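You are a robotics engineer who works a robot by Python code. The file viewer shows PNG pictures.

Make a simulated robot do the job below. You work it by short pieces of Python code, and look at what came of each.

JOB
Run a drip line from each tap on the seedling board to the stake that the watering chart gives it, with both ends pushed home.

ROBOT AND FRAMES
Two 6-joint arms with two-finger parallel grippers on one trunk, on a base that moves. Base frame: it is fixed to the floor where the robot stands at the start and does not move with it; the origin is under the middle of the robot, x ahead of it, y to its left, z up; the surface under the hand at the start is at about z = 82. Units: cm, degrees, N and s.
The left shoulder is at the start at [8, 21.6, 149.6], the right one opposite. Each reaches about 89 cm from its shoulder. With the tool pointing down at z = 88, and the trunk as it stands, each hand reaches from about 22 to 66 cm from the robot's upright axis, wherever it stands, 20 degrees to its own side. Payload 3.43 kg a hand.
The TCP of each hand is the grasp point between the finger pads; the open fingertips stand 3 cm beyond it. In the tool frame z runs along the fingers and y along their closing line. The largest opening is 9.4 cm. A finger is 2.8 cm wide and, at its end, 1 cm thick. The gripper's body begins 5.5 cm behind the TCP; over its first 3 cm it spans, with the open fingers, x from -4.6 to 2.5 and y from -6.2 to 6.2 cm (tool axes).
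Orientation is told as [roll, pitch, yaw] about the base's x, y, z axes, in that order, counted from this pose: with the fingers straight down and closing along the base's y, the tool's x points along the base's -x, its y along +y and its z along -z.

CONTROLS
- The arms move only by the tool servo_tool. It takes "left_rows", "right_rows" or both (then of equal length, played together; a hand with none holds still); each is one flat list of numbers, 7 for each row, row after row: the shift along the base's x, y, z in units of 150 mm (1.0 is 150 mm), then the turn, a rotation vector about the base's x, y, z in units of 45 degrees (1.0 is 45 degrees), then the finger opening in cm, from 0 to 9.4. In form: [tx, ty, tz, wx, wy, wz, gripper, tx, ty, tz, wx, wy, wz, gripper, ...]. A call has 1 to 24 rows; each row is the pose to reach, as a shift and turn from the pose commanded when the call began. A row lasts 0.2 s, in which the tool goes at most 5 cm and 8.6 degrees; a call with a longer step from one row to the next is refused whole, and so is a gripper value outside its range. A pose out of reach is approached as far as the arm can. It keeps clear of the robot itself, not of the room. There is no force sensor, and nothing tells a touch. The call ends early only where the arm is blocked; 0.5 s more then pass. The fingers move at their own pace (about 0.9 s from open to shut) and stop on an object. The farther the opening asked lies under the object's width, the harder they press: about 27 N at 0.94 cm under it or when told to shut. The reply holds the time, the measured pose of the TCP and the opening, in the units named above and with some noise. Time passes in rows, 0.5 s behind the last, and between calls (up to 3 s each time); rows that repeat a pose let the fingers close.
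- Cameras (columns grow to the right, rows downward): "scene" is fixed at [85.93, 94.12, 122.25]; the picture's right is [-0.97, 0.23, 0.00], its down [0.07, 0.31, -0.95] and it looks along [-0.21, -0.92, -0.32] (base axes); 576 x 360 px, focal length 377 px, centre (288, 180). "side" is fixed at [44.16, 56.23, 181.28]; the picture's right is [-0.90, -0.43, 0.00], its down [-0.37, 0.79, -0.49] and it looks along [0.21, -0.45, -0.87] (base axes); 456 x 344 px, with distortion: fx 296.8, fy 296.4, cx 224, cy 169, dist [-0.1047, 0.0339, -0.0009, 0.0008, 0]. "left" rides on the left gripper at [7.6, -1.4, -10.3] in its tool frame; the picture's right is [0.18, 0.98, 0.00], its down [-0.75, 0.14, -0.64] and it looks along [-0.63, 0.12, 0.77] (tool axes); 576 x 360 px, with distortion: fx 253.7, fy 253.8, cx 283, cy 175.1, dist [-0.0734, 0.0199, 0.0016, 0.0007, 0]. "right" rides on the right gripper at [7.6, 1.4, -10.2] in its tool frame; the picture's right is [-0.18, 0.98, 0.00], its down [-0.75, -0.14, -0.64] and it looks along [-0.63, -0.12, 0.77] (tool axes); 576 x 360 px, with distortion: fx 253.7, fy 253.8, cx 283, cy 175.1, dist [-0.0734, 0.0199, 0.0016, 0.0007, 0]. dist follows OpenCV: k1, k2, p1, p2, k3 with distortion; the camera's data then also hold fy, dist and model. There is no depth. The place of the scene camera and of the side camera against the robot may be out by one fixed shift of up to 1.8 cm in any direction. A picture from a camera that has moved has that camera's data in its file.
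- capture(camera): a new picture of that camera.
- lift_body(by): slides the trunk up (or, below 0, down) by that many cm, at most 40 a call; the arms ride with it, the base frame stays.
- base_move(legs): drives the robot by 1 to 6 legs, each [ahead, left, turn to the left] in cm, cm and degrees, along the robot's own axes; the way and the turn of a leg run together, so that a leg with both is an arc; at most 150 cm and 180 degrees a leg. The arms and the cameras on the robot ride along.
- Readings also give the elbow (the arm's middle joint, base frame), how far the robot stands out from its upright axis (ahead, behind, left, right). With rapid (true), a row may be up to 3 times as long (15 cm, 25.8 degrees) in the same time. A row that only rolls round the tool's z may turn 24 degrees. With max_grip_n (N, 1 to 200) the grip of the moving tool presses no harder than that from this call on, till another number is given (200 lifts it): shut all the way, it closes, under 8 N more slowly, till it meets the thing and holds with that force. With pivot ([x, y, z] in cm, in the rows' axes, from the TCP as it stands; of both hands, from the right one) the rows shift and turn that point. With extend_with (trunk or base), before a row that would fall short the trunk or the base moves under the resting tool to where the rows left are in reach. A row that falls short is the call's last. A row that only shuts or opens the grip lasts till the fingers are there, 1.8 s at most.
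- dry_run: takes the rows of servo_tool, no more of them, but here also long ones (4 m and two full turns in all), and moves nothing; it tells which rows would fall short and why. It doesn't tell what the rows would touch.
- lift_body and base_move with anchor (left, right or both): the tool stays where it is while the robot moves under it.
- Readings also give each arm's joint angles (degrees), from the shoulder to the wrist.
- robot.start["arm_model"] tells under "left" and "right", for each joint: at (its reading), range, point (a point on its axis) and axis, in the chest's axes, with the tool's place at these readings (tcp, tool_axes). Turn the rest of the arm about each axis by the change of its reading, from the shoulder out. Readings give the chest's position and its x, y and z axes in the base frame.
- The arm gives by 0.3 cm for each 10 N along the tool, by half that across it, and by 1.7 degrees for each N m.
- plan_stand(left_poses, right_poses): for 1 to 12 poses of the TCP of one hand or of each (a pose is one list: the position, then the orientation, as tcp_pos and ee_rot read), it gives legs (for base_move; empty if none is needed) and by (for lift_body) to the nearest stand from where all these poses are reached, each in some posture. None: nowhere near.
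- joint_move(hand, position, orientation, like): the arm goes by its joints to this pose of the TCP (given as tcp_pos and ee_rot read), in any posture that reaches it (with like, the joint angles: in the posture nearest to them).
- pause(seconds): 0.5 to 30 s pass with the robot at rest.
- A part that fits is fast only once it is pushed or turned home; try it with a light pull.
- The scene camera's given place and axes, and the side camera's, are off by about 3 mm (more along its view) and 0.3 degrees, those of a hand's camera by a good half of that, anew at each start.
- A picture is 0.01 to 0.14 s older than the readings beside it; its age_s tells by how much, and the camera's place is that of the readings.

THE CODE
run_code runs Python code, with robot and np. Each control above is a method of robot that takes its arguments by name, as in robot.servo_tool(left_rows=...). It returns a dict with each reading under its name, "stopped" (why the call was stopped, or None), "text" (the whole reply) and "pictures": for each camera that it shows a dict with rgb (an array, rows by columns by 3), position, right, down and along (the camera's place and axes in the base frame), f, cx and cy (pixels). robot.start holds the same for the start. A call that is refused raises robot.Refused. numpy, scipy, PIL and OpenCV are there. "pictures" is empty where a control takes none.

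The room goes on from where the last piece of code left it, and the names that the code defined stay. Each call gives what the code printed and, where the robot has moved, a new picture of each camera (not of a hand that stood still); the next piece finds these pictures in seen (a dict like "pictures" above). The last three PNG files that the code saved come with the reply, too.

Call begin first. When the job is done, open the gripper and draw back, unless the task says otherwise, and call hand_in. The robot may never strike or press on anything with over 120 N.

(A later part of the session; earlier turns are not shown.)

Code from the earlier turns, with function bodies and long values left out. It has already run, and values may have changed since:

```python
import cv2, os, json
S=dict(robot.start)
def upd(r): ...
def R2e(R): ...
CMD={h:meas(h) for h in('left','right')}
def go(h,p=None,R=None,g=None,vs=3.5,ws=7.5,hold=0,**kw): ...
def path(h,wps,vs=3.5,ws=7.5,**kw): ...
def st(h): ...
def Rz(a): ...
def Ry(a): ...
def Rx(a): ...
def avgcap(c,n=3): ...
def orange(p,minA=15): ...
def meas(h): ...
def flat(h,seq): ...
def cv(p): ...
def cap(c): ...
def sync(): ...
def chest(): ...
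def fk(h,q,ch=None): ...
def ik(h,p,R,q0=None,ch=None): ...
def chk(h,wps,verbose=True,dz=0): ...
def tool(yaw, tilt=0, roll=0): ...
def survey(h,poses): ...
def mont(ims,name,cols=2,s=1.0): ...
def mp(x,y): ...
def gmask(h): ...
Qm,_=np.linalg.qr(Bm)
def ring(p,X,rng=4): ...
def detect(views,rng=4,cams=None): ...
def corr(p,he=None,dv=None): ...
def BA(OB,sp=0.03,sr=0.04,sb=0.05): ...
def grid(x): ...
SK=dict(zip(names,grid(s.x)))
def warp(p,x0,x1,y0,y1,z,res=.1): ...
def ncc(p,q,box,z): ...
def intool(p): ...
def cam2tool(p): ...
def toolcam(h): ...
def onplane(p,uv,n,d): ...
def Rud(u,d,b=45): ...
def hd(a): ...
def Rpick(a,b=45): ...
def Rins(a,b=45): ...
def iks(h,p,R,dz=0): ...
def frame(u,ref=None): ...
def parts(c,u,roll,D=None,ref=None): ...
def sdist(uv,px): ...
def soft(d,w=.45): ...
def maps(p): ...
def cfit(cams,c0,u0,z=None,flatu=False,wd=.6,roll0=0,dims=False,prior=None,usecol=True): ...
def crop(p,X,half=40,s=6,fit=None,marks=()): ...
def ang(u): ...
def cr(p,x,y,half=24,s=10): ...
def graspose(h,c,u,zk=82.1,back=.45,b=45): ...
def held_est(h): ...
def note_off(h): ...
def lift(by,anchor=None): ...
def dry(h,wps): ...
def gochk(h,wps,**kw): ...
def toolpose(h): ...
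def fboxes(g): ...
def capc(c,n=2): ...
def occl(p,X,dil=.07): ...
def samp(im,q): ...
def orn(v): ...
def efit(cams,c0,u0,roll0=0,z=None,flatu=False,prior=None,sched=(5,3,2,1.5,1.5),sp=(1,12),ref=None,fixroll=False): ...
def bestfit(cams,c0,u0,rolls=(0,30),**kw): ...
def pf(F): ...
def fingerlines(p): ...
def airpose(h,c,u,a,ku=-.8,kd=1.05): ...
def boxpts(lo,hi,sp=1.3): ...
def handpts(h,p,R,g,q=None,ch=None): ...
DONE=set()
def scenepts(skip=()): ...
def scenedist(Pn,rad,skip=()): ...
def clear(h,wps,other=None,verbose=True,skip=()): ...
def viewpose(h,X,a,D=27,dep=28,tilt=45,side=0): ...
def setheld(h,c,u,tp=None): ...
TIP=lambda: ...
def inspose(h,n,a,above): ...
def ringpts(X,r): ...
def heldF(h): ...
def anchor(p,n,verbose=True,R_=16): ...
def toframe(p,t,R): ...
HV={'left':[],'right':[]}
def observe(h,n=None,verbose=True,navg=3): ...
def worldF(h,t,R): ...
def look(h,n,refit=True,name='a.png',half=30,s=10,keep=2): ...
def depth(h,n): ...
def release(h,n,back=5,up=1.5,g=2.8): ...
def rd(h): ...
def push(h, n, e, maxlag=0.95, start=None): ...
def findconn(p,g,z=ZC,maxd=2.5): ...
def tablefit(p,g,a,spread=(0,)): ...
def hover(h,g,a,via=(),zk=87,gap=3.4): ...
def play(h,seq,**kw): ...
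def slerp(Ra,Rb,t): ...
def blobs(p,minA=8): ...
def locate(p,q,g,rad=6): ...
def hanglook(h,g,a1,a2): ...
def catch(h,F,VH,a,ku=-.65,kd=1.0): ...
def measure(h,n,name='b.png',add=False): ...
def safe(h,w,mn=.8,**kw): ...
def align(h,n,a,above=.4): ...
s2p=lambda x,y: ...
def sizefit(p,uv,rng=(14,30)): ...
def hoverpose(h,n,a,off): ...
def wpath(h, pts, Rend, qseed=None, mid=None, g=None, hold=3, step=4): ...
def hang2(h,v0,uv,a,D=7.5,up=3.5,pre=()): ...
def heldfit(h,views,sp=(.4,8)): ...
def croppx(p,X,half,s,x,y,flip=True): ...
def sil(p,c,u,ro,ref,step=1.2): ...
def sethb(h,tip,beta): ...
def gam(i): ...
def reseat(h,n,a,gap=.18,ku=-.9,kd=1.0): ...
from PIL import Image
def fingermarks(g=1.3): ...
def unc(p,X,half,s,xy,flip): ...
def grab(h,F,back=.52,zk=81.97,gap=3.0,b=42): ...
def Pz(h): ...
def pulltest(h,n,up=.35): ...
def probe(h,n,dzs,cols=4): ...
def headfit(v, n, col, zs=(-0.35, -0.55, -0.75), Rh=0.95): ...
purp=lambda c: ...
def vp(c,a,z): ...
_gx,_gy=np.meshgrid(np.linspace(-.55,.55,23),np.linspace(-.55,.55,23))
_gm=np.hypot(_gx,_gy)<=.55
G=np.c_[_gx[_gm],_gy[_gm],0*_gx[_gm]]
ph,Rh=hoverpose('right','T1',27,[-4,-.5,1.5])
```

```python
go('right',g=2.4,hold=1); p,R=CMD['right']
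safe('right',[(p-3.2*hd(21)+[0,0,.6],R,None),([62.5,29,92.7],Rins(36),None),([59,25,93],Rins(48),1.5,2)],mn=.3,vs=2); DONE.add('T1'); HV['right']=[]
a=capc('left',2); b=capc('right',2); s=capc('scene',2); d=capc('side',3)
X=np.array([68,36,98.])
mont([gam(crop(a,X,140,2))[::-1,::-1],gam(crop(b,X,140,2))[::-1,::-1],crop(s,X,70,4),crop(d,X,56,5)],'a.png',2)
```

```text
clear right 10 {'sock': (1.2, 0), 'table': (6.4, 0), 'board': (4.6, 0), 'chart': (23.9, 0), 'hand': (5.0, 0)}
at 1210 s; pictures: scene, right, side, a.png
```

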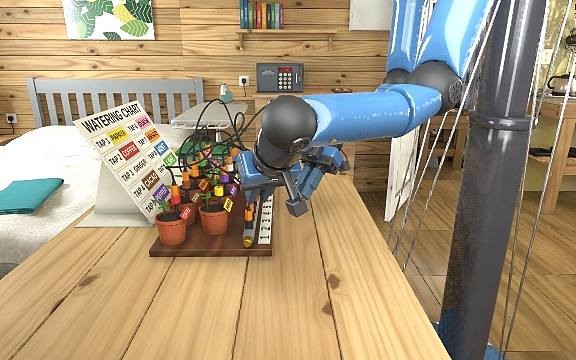

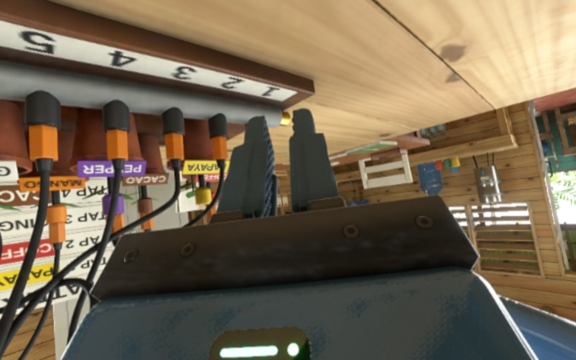

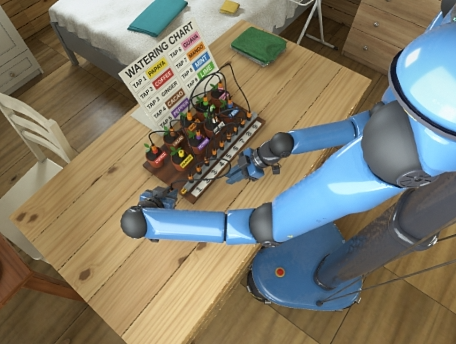

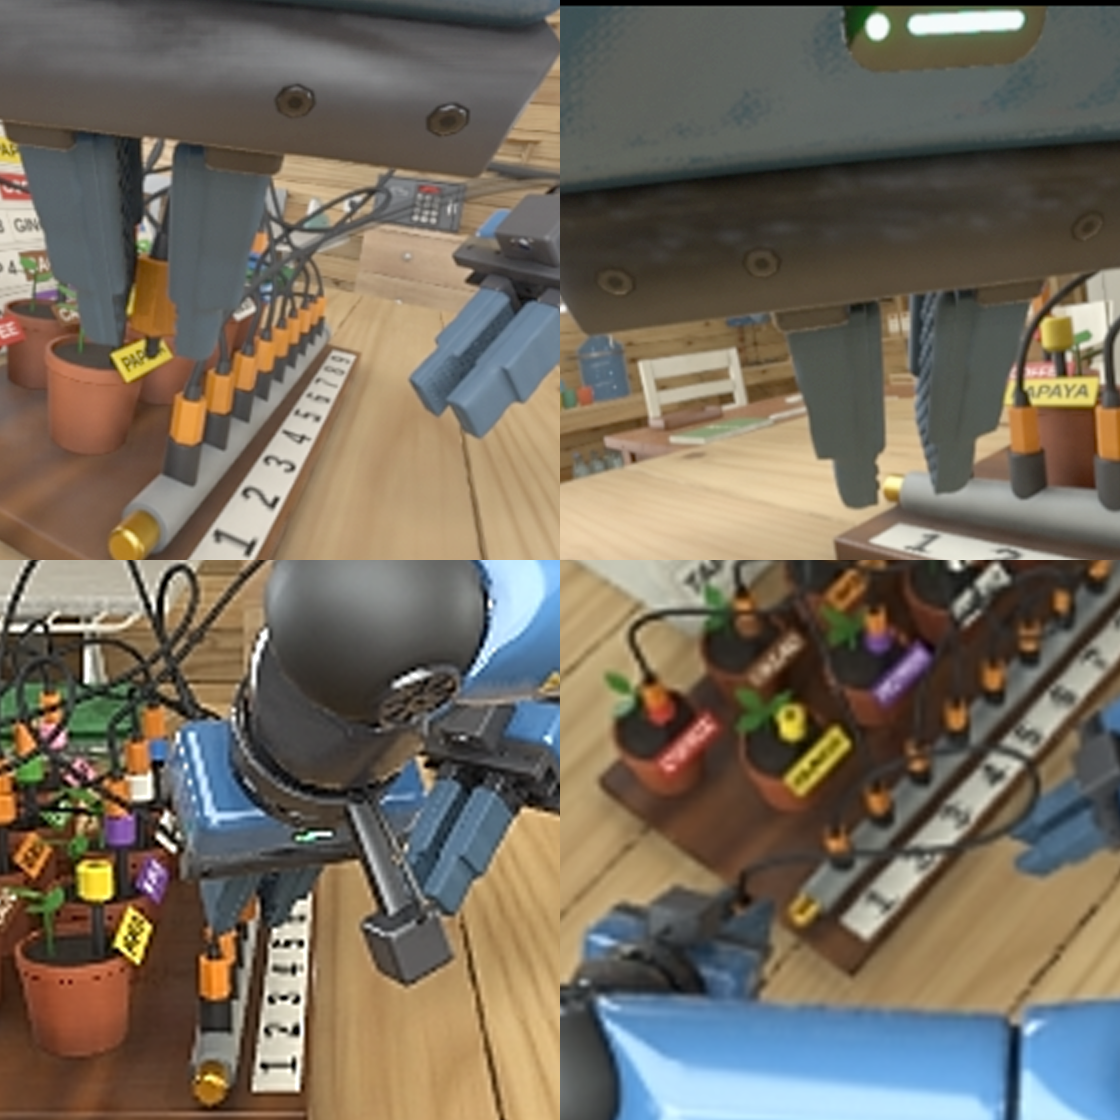

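```python
safe('right',[([58,12,93.5],Rins(54),None),([58,8,103],Rins(48),None),([57,12,115],Rins(36),None,0)])
p,R=inspose('left','yellow',-72,2.5)
safe('left',[([75,41,101],R,None),(p+[-1,3,.5],R,None),(p,R,None,2)],vs=2.5)
a=capc('left',2); b=capc('right',2); s=capc('scene',2); d=capc('side',3)
X=np.array([73,28,100.])
mont([gam(crop(a,X,140,2))[::-1,::-1],gam(crop(b,X,140,2))[::-1,::-1],crop(s,X,70,4),crop(d,X,56,5)],'a.png',2)
```

```text
clear right 17 {'sock': (9.4, 0), 'table': (8.4, 0), 'board': (8.5, 0), 'chart': (33.3, 0), 'hand': (19.1, 0)}
clear left 10 {'sock': (3.6, 7), 'table': (15.0, 0), 'board': (13.6, 0), 'chart': (21.5, 7), 'hand': (17.0, 7)}
at 1216 s; pictures: scene, right, left, side, a.png
```

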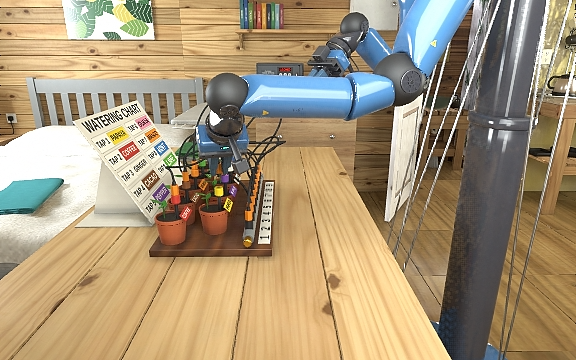

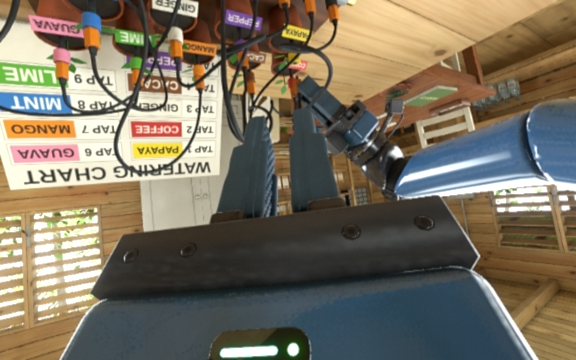

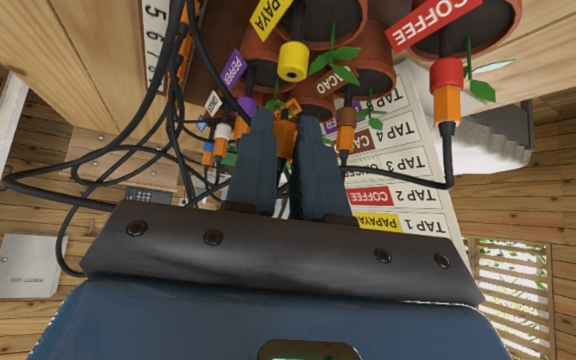

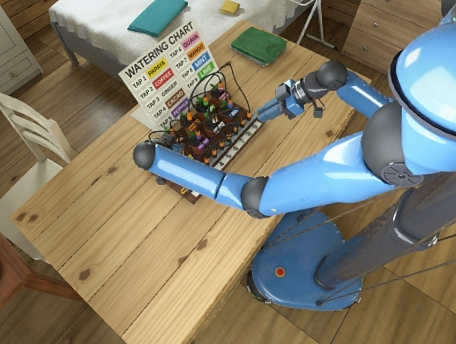

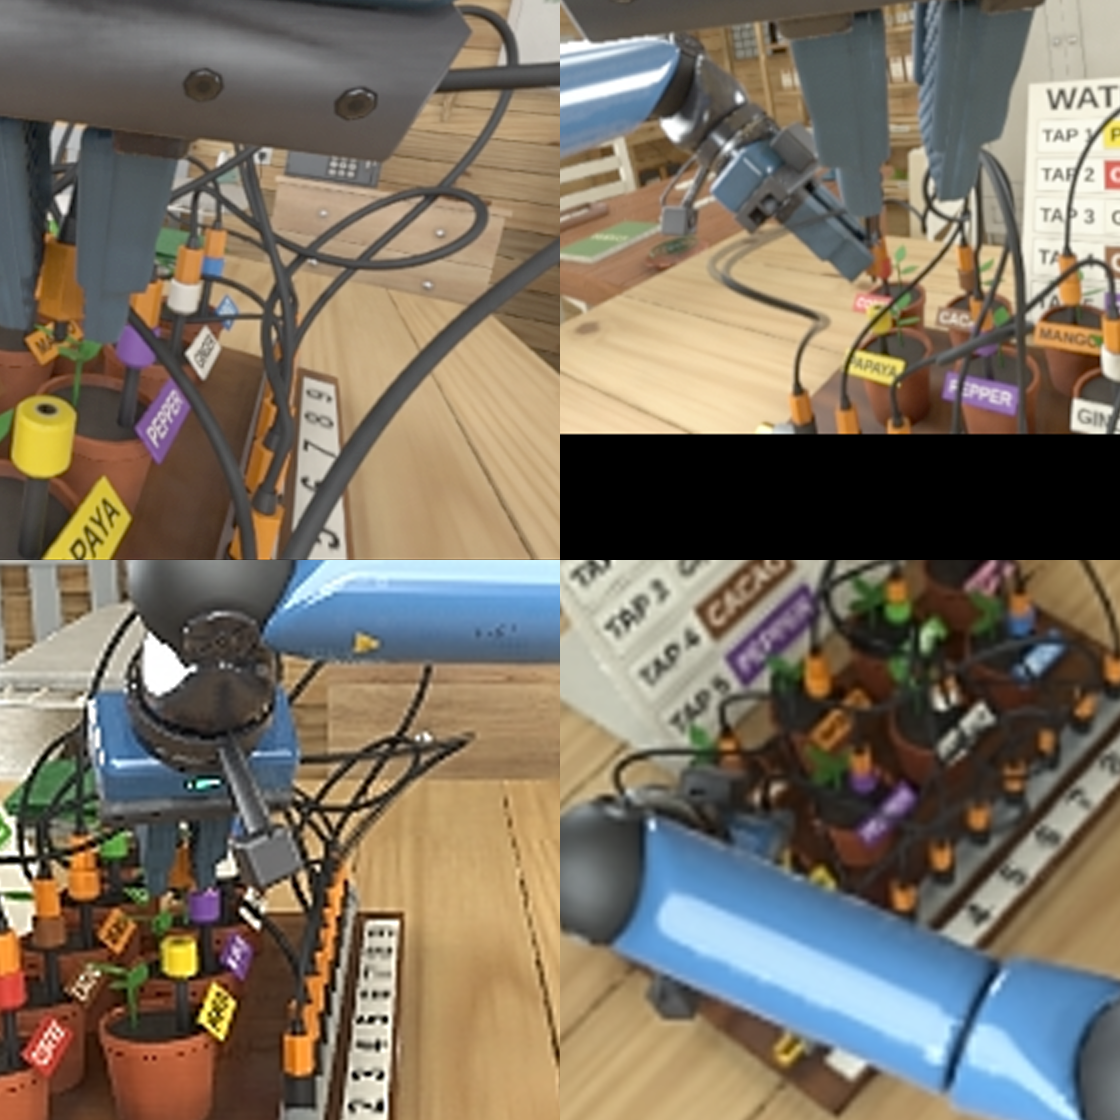

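```python
pv,Rv=viewpose('right',SK['yellow']+[0,0,1.4],27,30,38,tilt=39); print(pv)
safe('right',[(pv+[-4,-3,3],Rv,None),(pv,Rv,None,3)],vs=2)
F=measure('left','yellow'); print(Pz('left'),S['left_finger_gap'])
```

```text
[ 69.59  22.64 111.  ]
clear right 11 {'sock': (13.4, 7), 'table': (26.2, 7), 'board': (24.4, 7), 'chart': (33.4, 7), 'hand': (4.5, 7)}
anchor left [ 0.03 -0.    0.02] [('yellow', np.float64(0.99), [0.0, 0.0])]
anchor right [-0.02  0.11  0.02] [('yellow', np.float64(0.97), [0.1, 0.0])]
held left c [-0.54  0.02  2.89] beta 42.4 uy 0.0 tip [0.82 0.02 4.38] roll 1 rms 0.43 [46, 42] [0.01 0.01 0.01 0.25 0.7  2.49]
3.26 1.45
at 1219 s; pictures: scene, right, side, b.png
```

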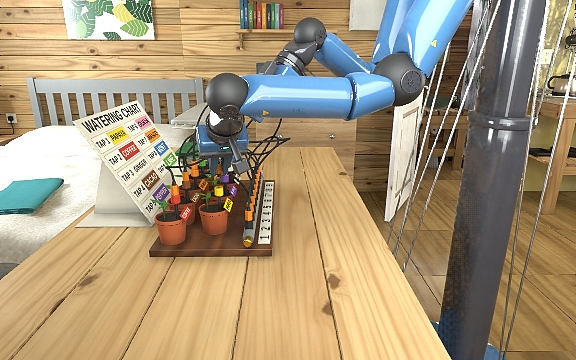

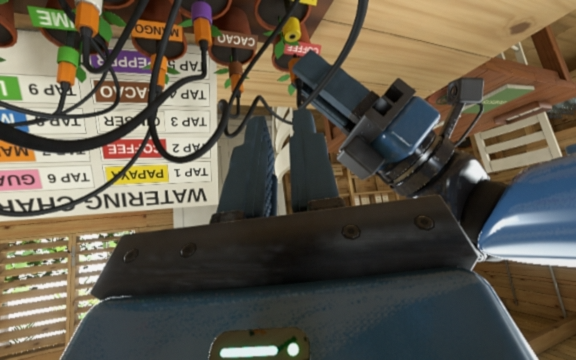

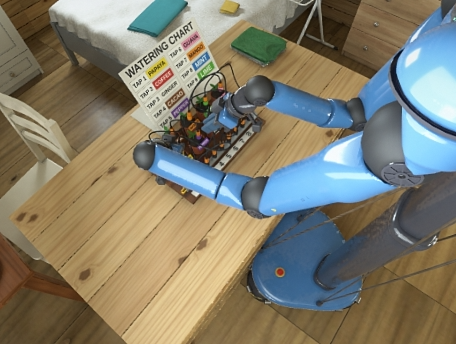

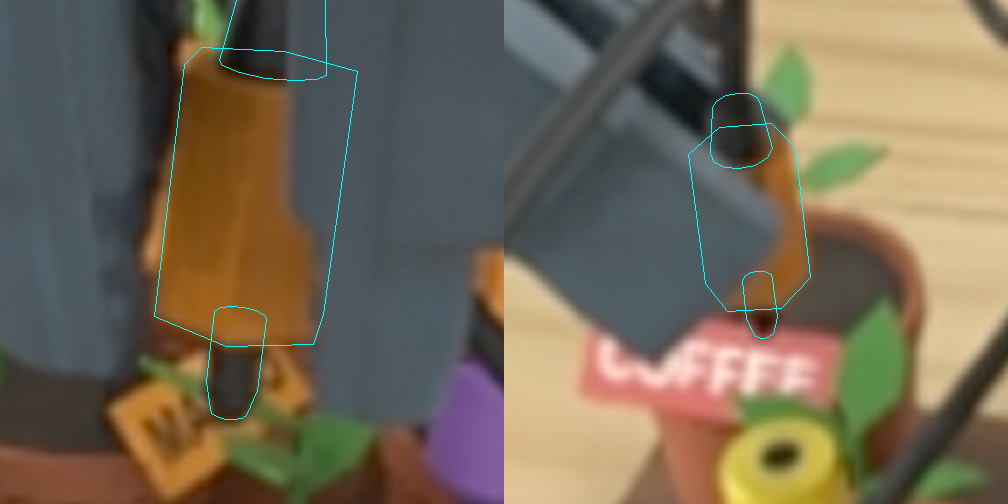

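```python
e,W,ab=align('left','yellow',-72)
```

```text
clear left 5 {'sock': (1.6, 1), 'table': (13.6, 1), 'board': (11.8, 1), 'chart': (20.3, 1), 'hand': (5.5, 0)}
held left c [-0.55  0.03  2.94] beta 43.7 uy -0.2 tip [0.84 0.02 4.39] roll 7 rms 0.49 [41, 41, 43] [0.01 0.01 0.01 0.23 0.49 3.77]
tip-socket [-0.1  -0.08  0.29] axis [-0.7  1.1] tool-cmd [-0.07 -0.06 -0.09] anch 1 0
at 1221 s; pictures: scene, left, side, a.png
```

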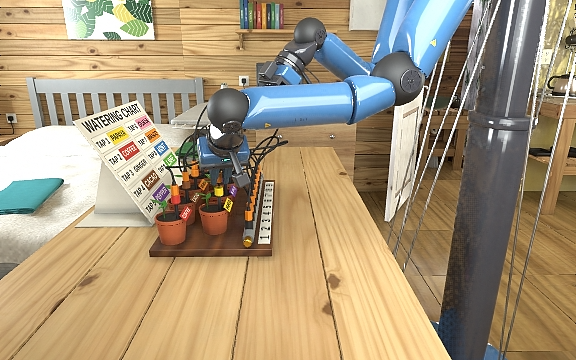

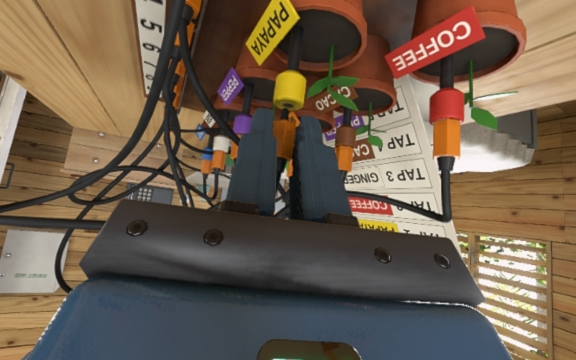

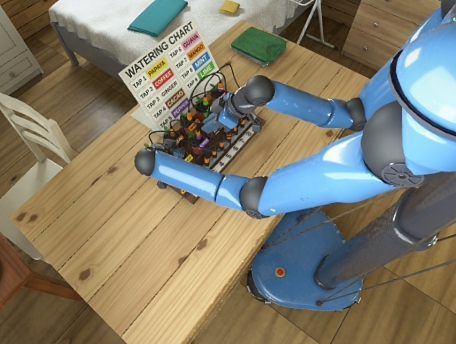

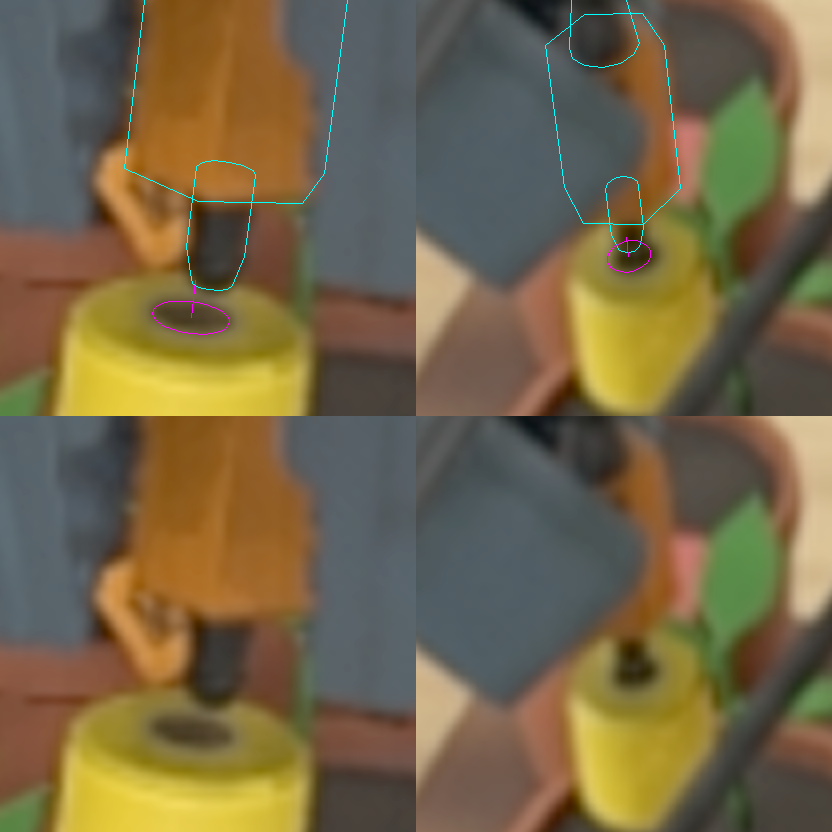

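```python
print(push('left','yellow',np.array([-.11,-.055,.3])))
```

```text
cmd depth 0.55 real 0.32 lag [-0.04  0.1   0.23] gap 1.45
cmd depth 1.15 real 0.57 lag [-0.1   0.08  0.58] gap 1.45
cmd depth 1.45 real 0.98 lag [-0.01  0.06  0.47] gap 1.45
cmd depth 1.60 real 0.98 lag [-0.    0.06  0.62] gap 1.45
cmd depth 0.78 real 0.92 lag [-0.03 -0.05 -0.13] gap 1.45
cmd depth 0.98 real 0.98 lag [-0.04 -0.04  0.  ] gap 1.45
True
at 1227 s; pictures: scene, left, side, b.png
```

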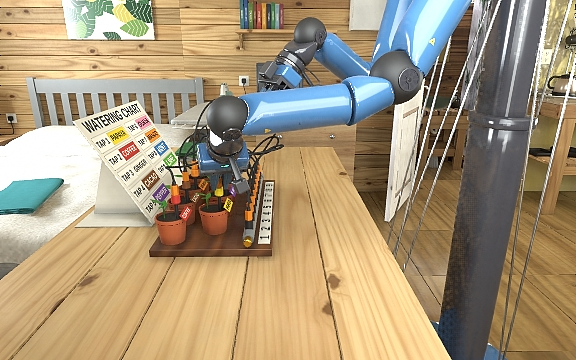

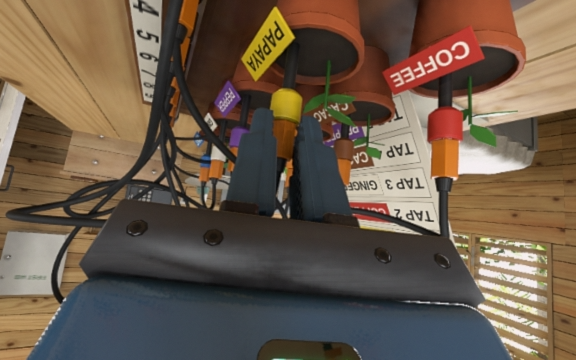

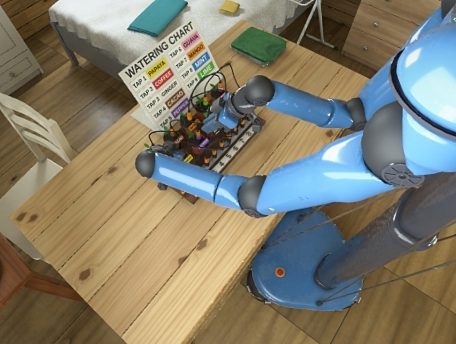

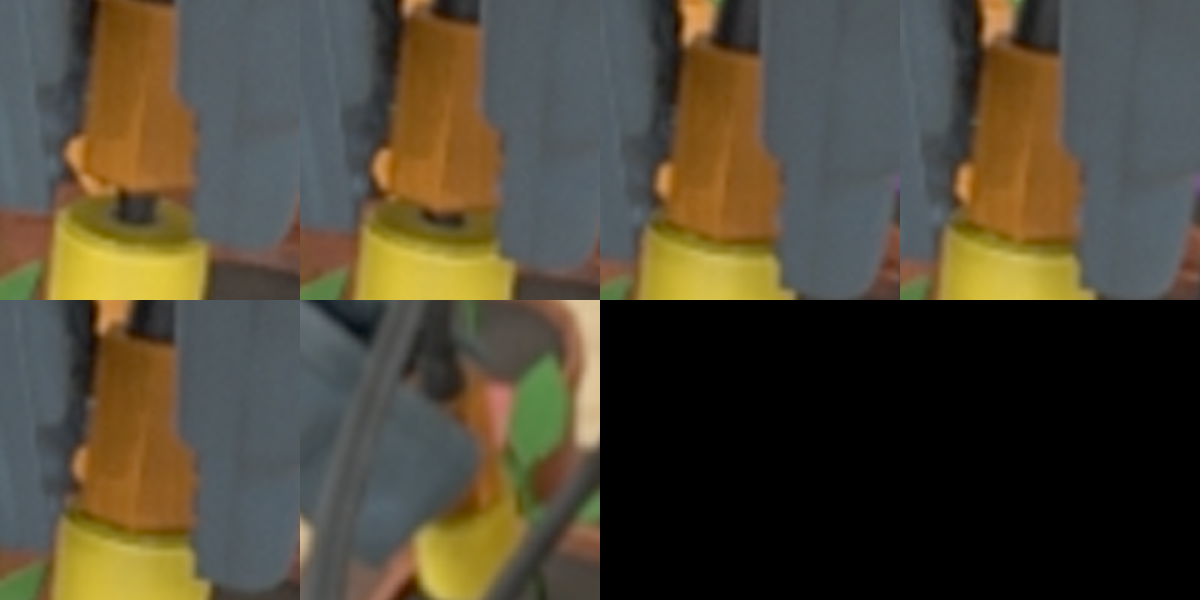

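```python
p,R=CMD['right']; safe('right',[(p+[-4,-3,3],R,None),([57,12,115],Rins(36),None),([57,4,108],Rins(40),6,1)],vs=2.5)
release('left','yellow',3,1.5)
p,R=CMD['left']; safe('left',[(p+[-2.5,8,1],R,None),([74,47,100],Rins(-66),6,3)],mn=.5,vs=2)
a=capc('left',4)
Image.fromarray(np.uint8(gam(a['rgb'])[::-1,::-1])).resize((1440,900),Image.LANCZOS).save('a.png')
```

```text
clear right 14 {'sock': (14.9, 0), 'table': (23.3, 12), 'board': (22.3, 12), 'chart': (35.0, 0), 'hand': (8.4, 0)}
clear left 9 {'sock': (4.1, 0), 'table': (14.1, 0), 'board': (12.3, 0), 'chart': (23.1, 0), 'hand': (26.3, 0)}
at 1234 s; pictures: scene, right, left, side, a.png
```

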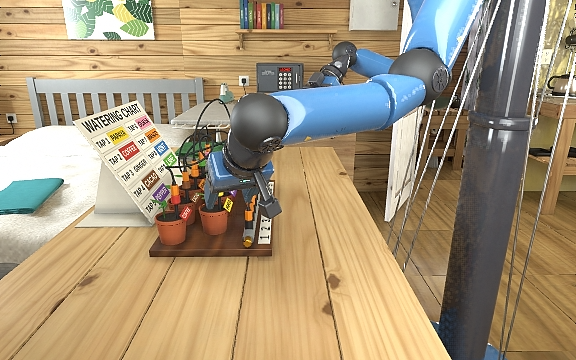

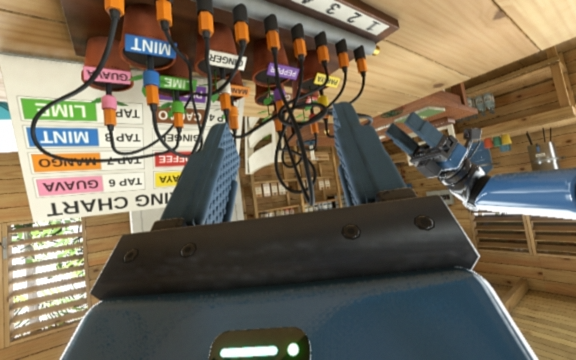

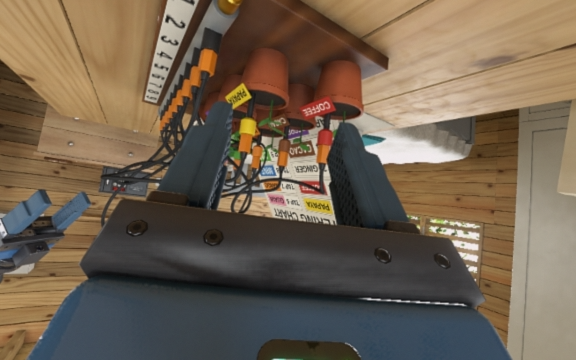

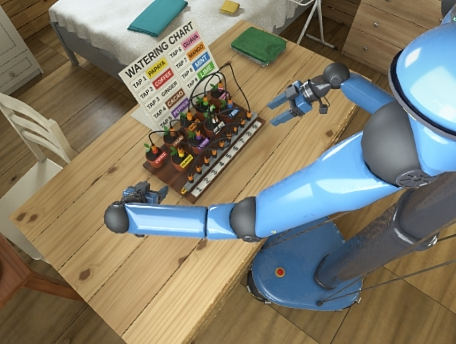

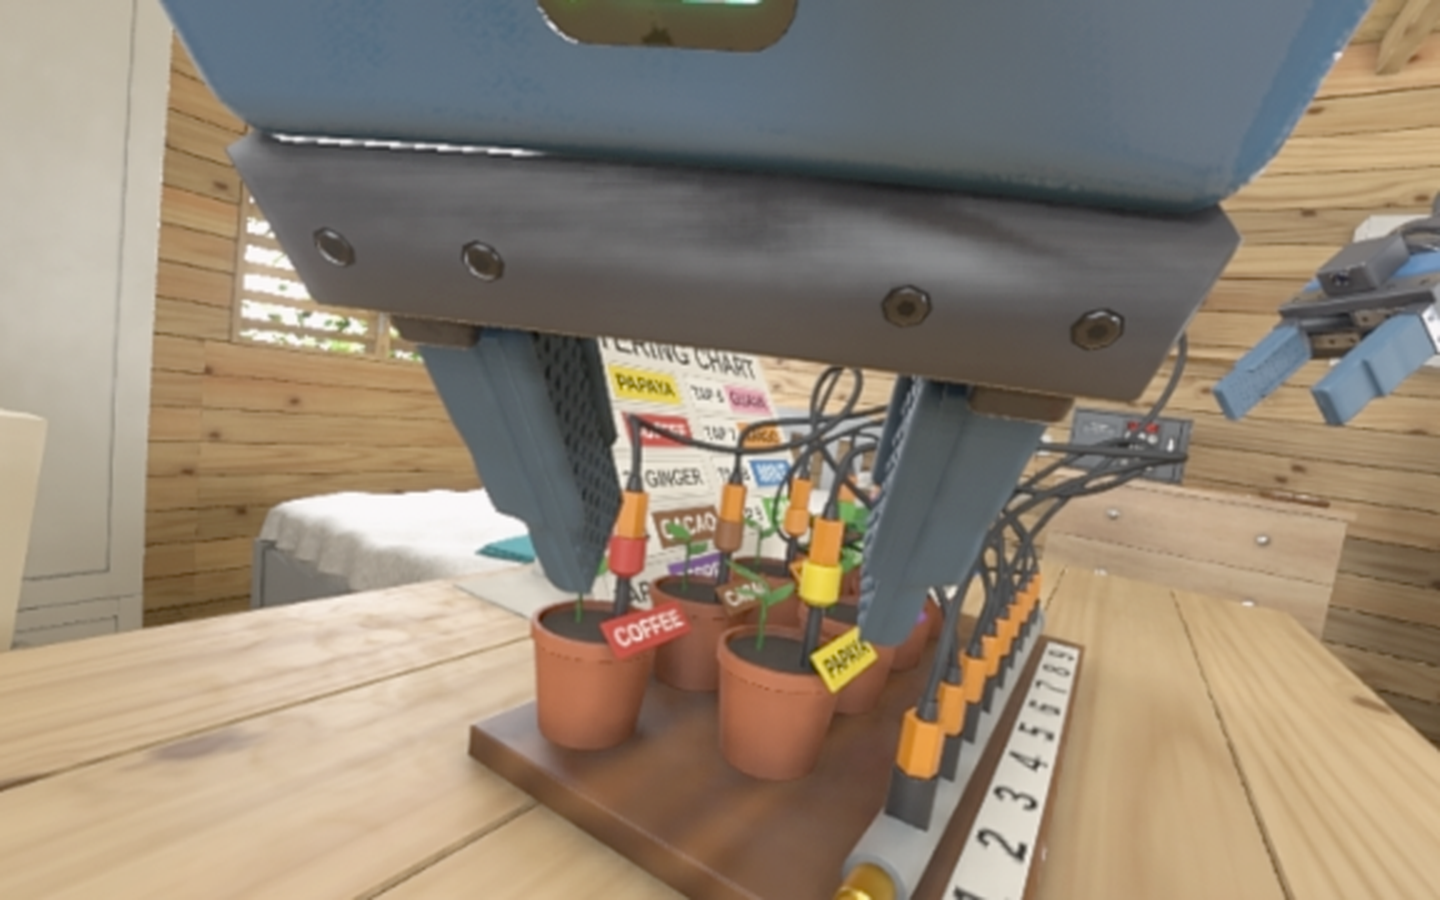

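```python
VW=[]
def shot(h): note_off(h); VW.append(capc(h,5))
safe('left',[([76,46,93.8],Rins(-62),9,3)],vs=2); shot('left')
safe('left',[([68,46,93.8],Rins(-52),9,3)],vs=2); shot('left')
safe('right',[([58,2,98],Rins(50),9),([60,2,93.8],Rins(52),9,3)],vs=2); shot('right')
safe('right',[([62,-8,93.8],Rins(44),9,3)],vs=2); shot('right')
safe('right',[([66,-14,93.8],Rins(48),9,3)],vs=2); shot('right')
stk=['yellow','purple','white','blue','red','brown','orange','green','pink']
def cropd(v,n,w=2.2,px=220):
    D=np.linalg.norm(SK[n]-v['position']); half=max(6,int(round(w*v['f']/D/((SK[n]-v['position'])@v['along']/D))));
    im=gam(crop(v,SK[n]+[0,0,.3],half,12))[::-1,::-1]; return cv2.resize(np.ascontiguousarray(im).astype(np.uint8),(px,px),interpolation=cv2.INTER_AREA)
mont([cropd(v,n,px=170) for v in VW for n in stk],'a.png',9)
```

```text
clear left 6 {'sock': (7.5, 2), 'table': (8.7, 2), 'board': (7.8, 2), 'chart': (27.4, 2), 'hand': (30.5, 0)}
clear left 7 {'sock': (7.4, 0), 'table': (8.7, 3), 'board': (7.5, 2), 'chart': (28.5, 0), 'hand': (29.7, 2)}
clear right 10 {'sock': (5.5, 6), 'table': (9.1, 6), 'board': (7.4, 6), 'chart': (29.7, 6), 'hand': (30.3, 0)}
clear right 8 {'sock': (4.8, 1), 'table': (9.1, 4), 'board': (7.3, 3), 'chart': (28.0, 4), 'hand': (31.1, 0)}
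clear right 6 {'sock': (8.2, 0), 'table': (9.1, 2), 'board': (7.9, 2), 'chart': (24.3, 2), 'hand': (31.1, 0)}
at 1243 s; pictures: scene, right, left, side, a.png
```

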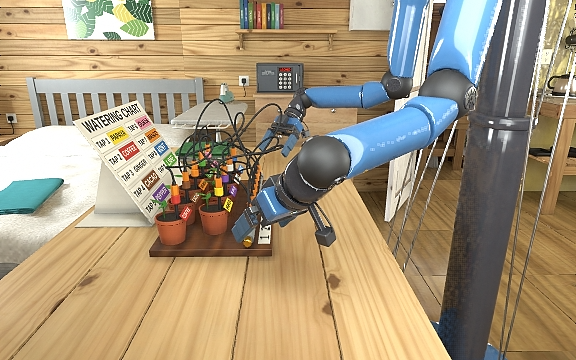

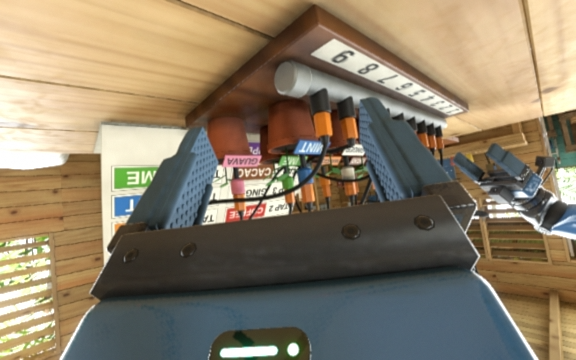

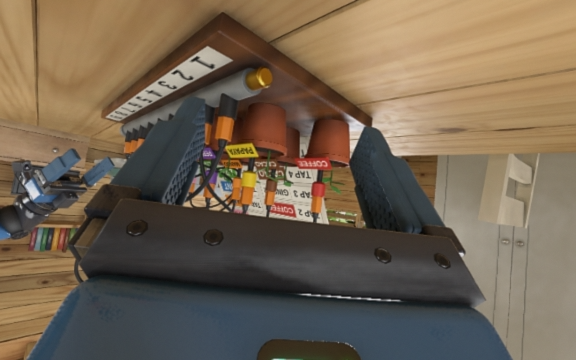

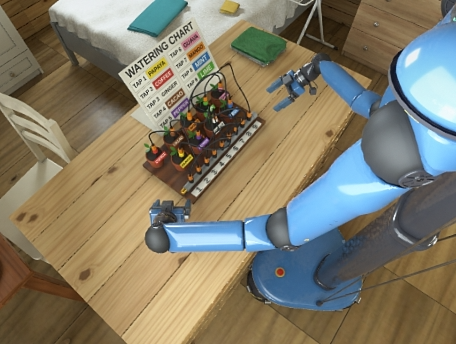

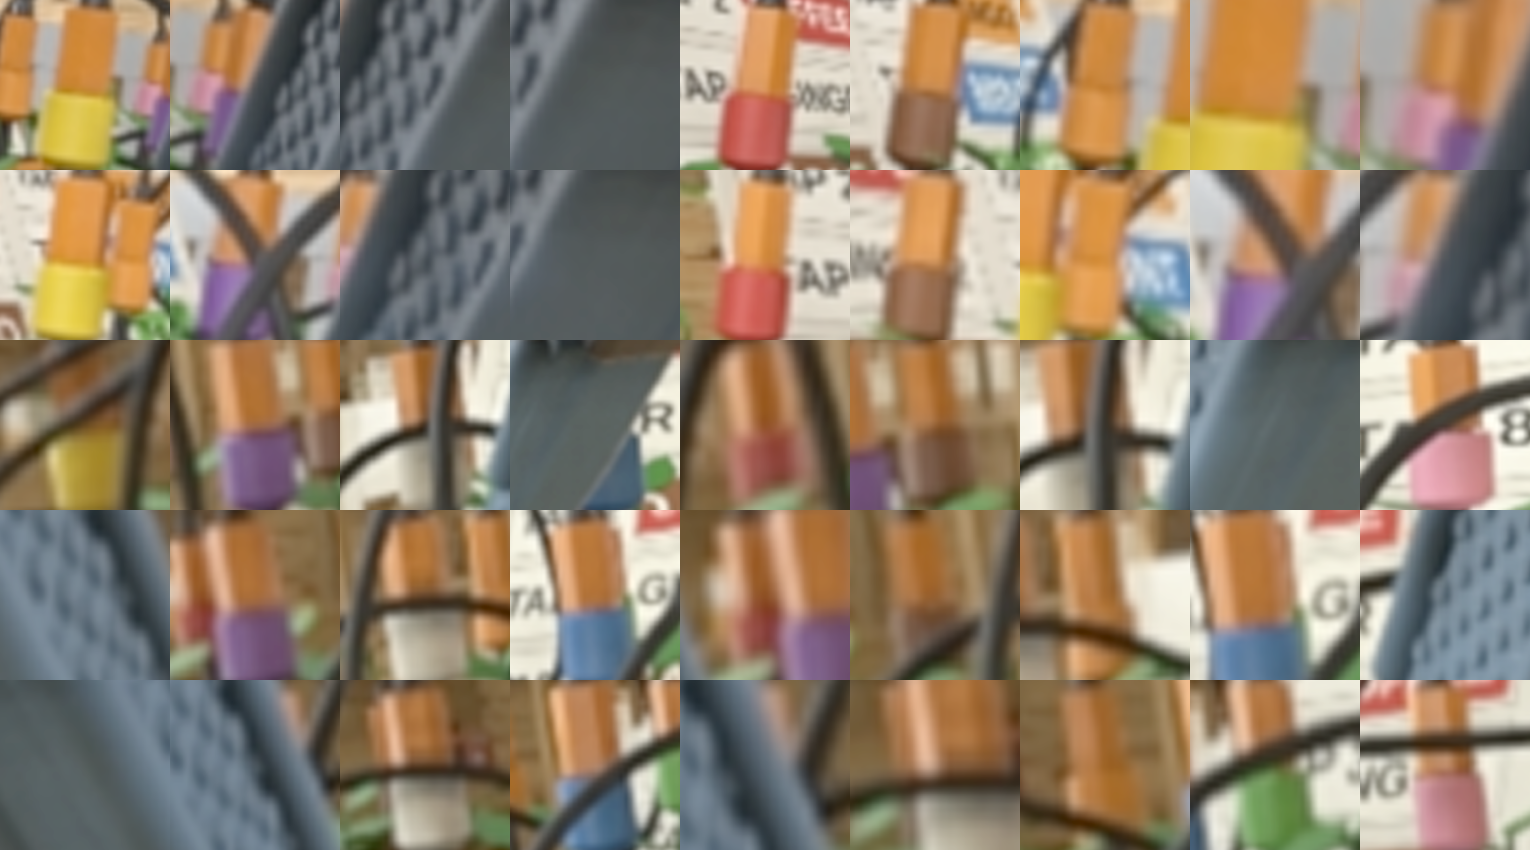

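```python
V2=[]; V3=[]
def shot(h,L): note_off(h); L.append(capc(h,5))
safe('right',[([66,-14,98],Rins(46),9,3)],vs=2); shot('right',V2)
safe('right',[([63,-5,98],Rins(36),9,3)],vs=2); shot('right',V2)
safe('right',[([64,-4,98],Rins(26),9,3)],vs=2); shot('right',V2)
mont([cropd(v,n,px=260) for v in V2 for n in('white','green','blue','pink')],'a.png',4)
for y,a_ in((-1,25),(8,25),(17,28),(26,38)):
    safe('right',[([62.5,y,89.3],Rins(a_),9,3)],vs=2); shot('right',V3)
taps=['T%d'%i for i in range(1,10)]
mont([cropd(v,n,px=170) for v in V3 for n in taps],'b.png',9)
```

```text
clear right 5 {'sock': (9.4, 0), 'table': (11.2, 0), 'board': (9.9, 0), 'chart': (25.4, 0), 'hand': (31.1, 0)}
clear right 7 {'sock': (7.8, 3), 'table': (13.2, 0), 'board': (11.4, 3), 'chart': (27.2, 0), 'hand': (31.1, 0)}
clear right 5 {'sock': (7.4, 1), 'table': (13.2, 0), 'board': (11.4, 0), 'chart': (29.0, 1), 'hand': (31.1, 0)}
clear right 7 {'sock': (3.7, 2), 'table': (4.6, 3), 'board': (2.8, 3), 'chart': (27.0, 3), 'hand': (31.1, 0)}
clear right 7 {'sock': (3.5, 0), 'table': (4.6, 3), 'board': (2.8, 0), 'chart': (27.0, 3), 'hand': (26.6, 3)}
clear right 7 {'sock': (3.5, 2), 'table': (4.6, 3), 'board': (2.8, 0), 'chart': (26.8, 3), 'hand': (17.9, 3)}
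clear right 7 {'sock': (3.1, 3), 'table': (4.6, 0), 'board': (2.8, 0), 'chart': (26.3, 3), 'hand': (10.1, 3)}
at 1254 s; pictures: scene, right, side, a.png, b.png
```

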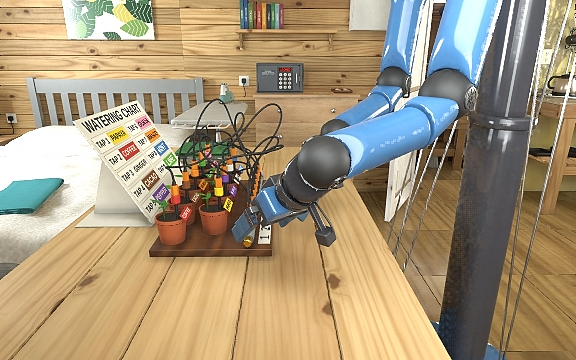

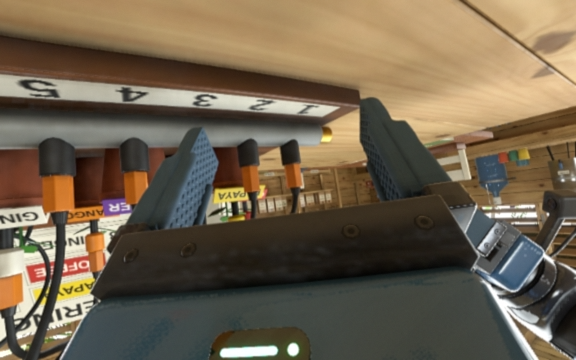

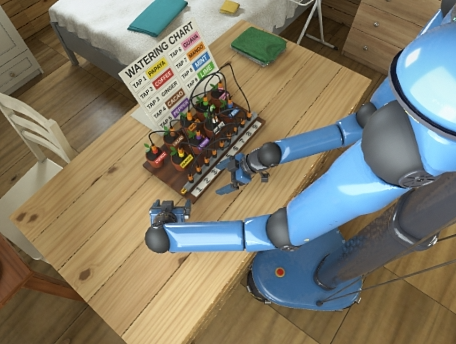

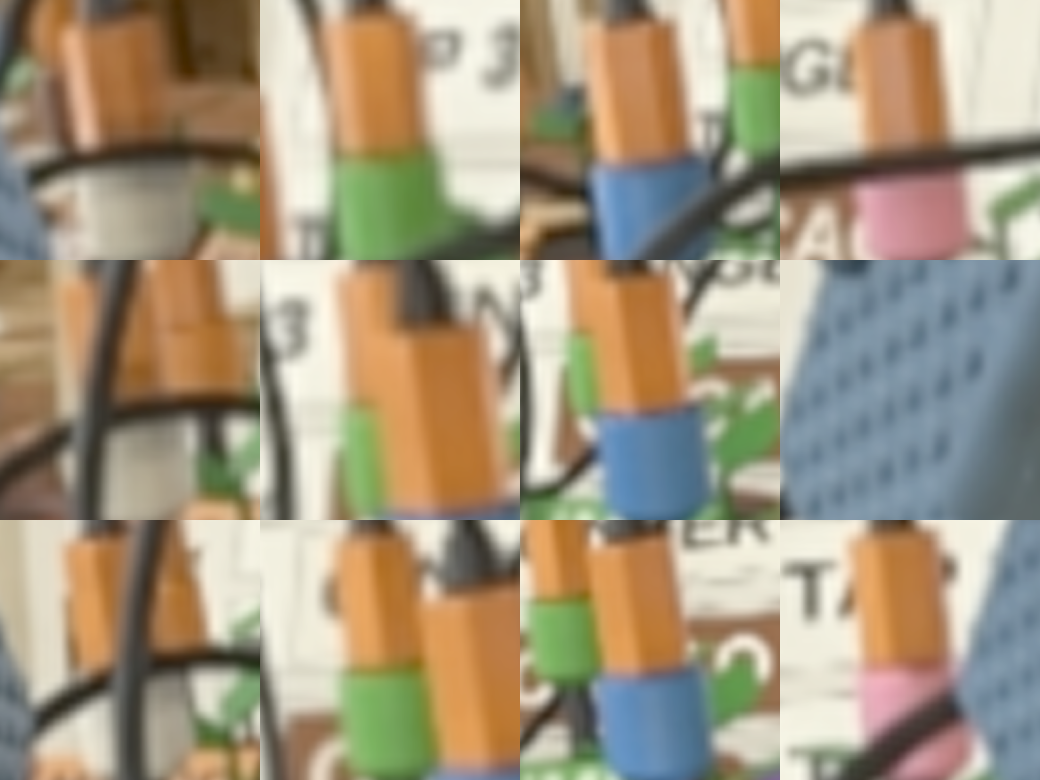

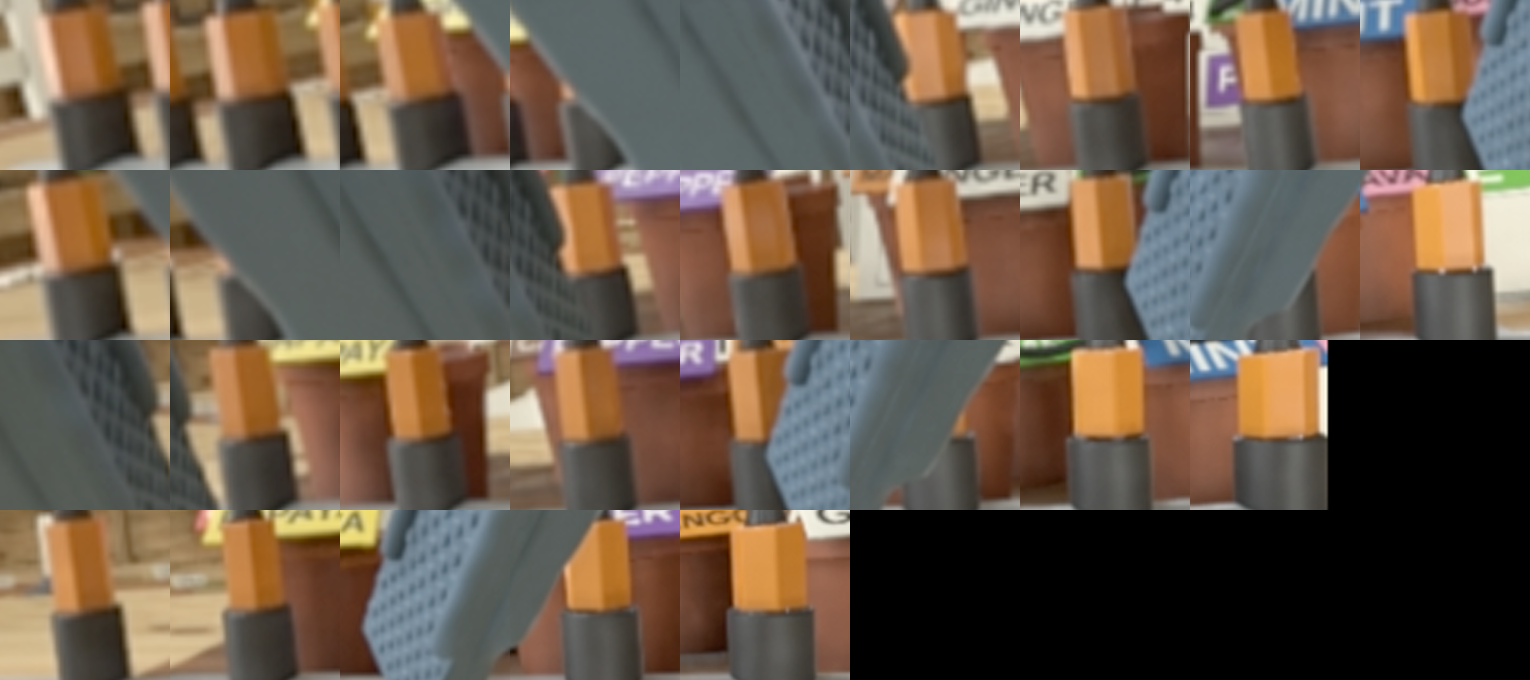

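```python
V4=[]
safe('right',[([59,22,91],Rins(42),9),([58,14,93.8],Rins(30),9,3)],vs=2); shot('right',V4)
safe('left',[([68,46,103],Rins(-68),9,3)],vs=2); shot('left',V4)
mont([cropd(v,'white',px=330) for v in V3[-2:]+V4],'a.png',4)
```

```text
clear right 10 {'sock': (4.5, 0), 'table': (5.2, 0), 'board': (3.4, 0), 'chart': (27.6, 0), 'hand': (11.6, 0)}
clear left 7 {'sock': (10.4, 0), 'table': (10.9, 0), 'board': (9.9, 0), 'chart': (32.9, 0), 'hand': (21.8, 0)}
at 1258 s; pictures: scene, right, left, side, a.png
```

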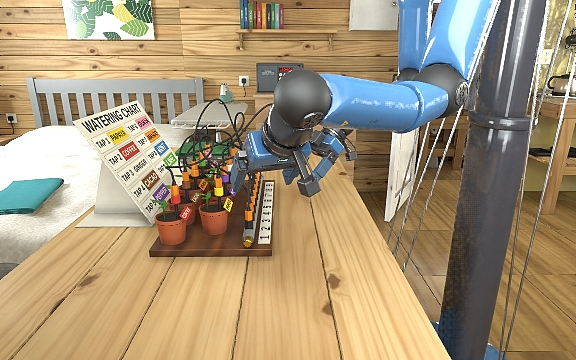

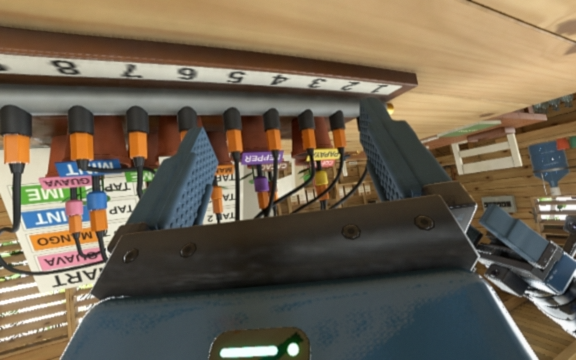

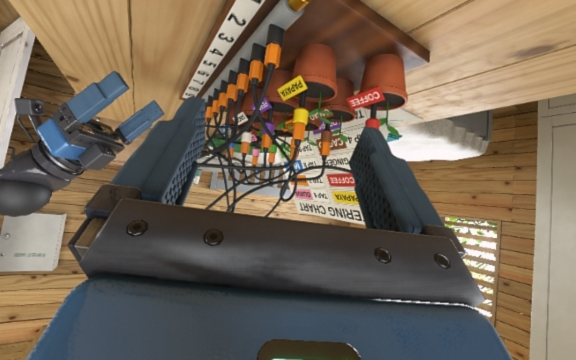

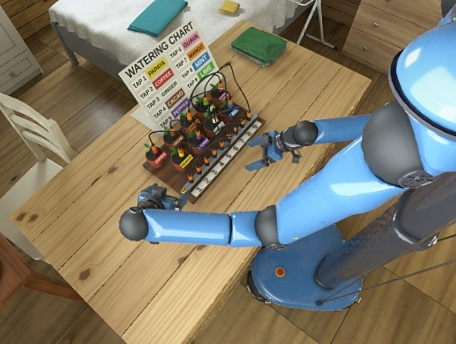

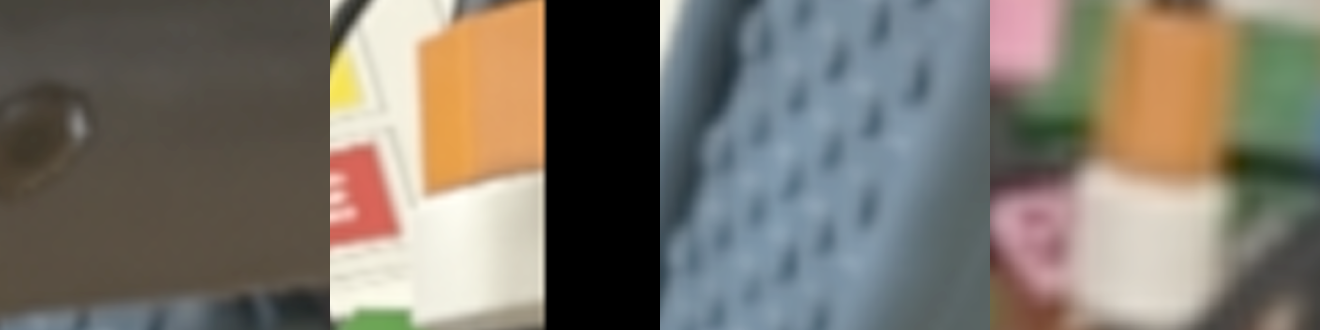

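```python
safe('left',[([62,52,106],Rins(-50),9),([58,56,110],Rins(-35),9,1)],vs=3)
safe('right',[([57,6,98],Rins(42),9),([57,-8,105],Rins(40),9),([58,-24,110],Rins(25),9,1)],vs=3)
upd(robot.pause(seconds=4))
s=capc('scene',4); d=capc('side',4); X=np.array([78,16,96.])
mont([crop(s,X,95,4),crop(d,X,76,5)],'a.png',2)
print(S['left_finger_gap'],S['right_finger_gap'],sorted(DONE))
st0=robot.start['pictures']
mont([np.uint8(st0['side']['rgb']),np.uint8(d['rgb'])],'b.png',2)
```

```text
clear left 8 {'sock': (17.1, 0), 'table': (18.6, 0), 'board': (18.0, 0), 'chart': (37.6, 0), 'hand': (24.2, 0)}
clear right 19 {'sock': (8.8, 0), 'table': (10.2, 0), 'board': (9.6, 0), 'chart': (32.8, 0), 'hand': (26.7, 0)}
chk right n 11 worst margin 18.6 (10, array([ 48., -10.,   0., 125.,  43., -96., -61.])) end q [ 48. -10.   0. 125.  43. -96. -61.] elbow z 114.5 jump 26
right hand would fall short: row 6, 7, 8, 9 (row 6: the arm would meet the robot's body; short by 5.5 cm and 4.0 degrees; another posture of the arm reaches the last pose; with extend_with the robot looks for a place from which the rows are in reach)
Traceback (most recent call last):
  File "code253", line 2, in <module>
    safe('right',[([57,6,98],Rins(42),9),([57,-8,105],Rins(40),9),([58,-24,110],Rins(25),9,1)],vs=3)
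    ~~~~^^^^^^^^^^^^^^^^^^^^^^^^^^^^^^^^^^^^^^^^^^^^^^^^^^^^^^^^^^^^^^^^^^^^^^^^^^^^^^^^^^^^^^^^^^^^
  File "code55", line 16, in safe
    gochk(h,w,**kw); note_off(h)
    ~~~~~^^^^^^^^^^
  File "code30", line 5, in gochk
    chk(h,wps); print(r['text']); raise RuntimeError('path not ok')
                                  ^^^^^^^^^^^^^^^^^^^^^^^^^^^^^^^^^
RuntimeError: path not ok
at 1260 s; pictures: scene, left, side
```

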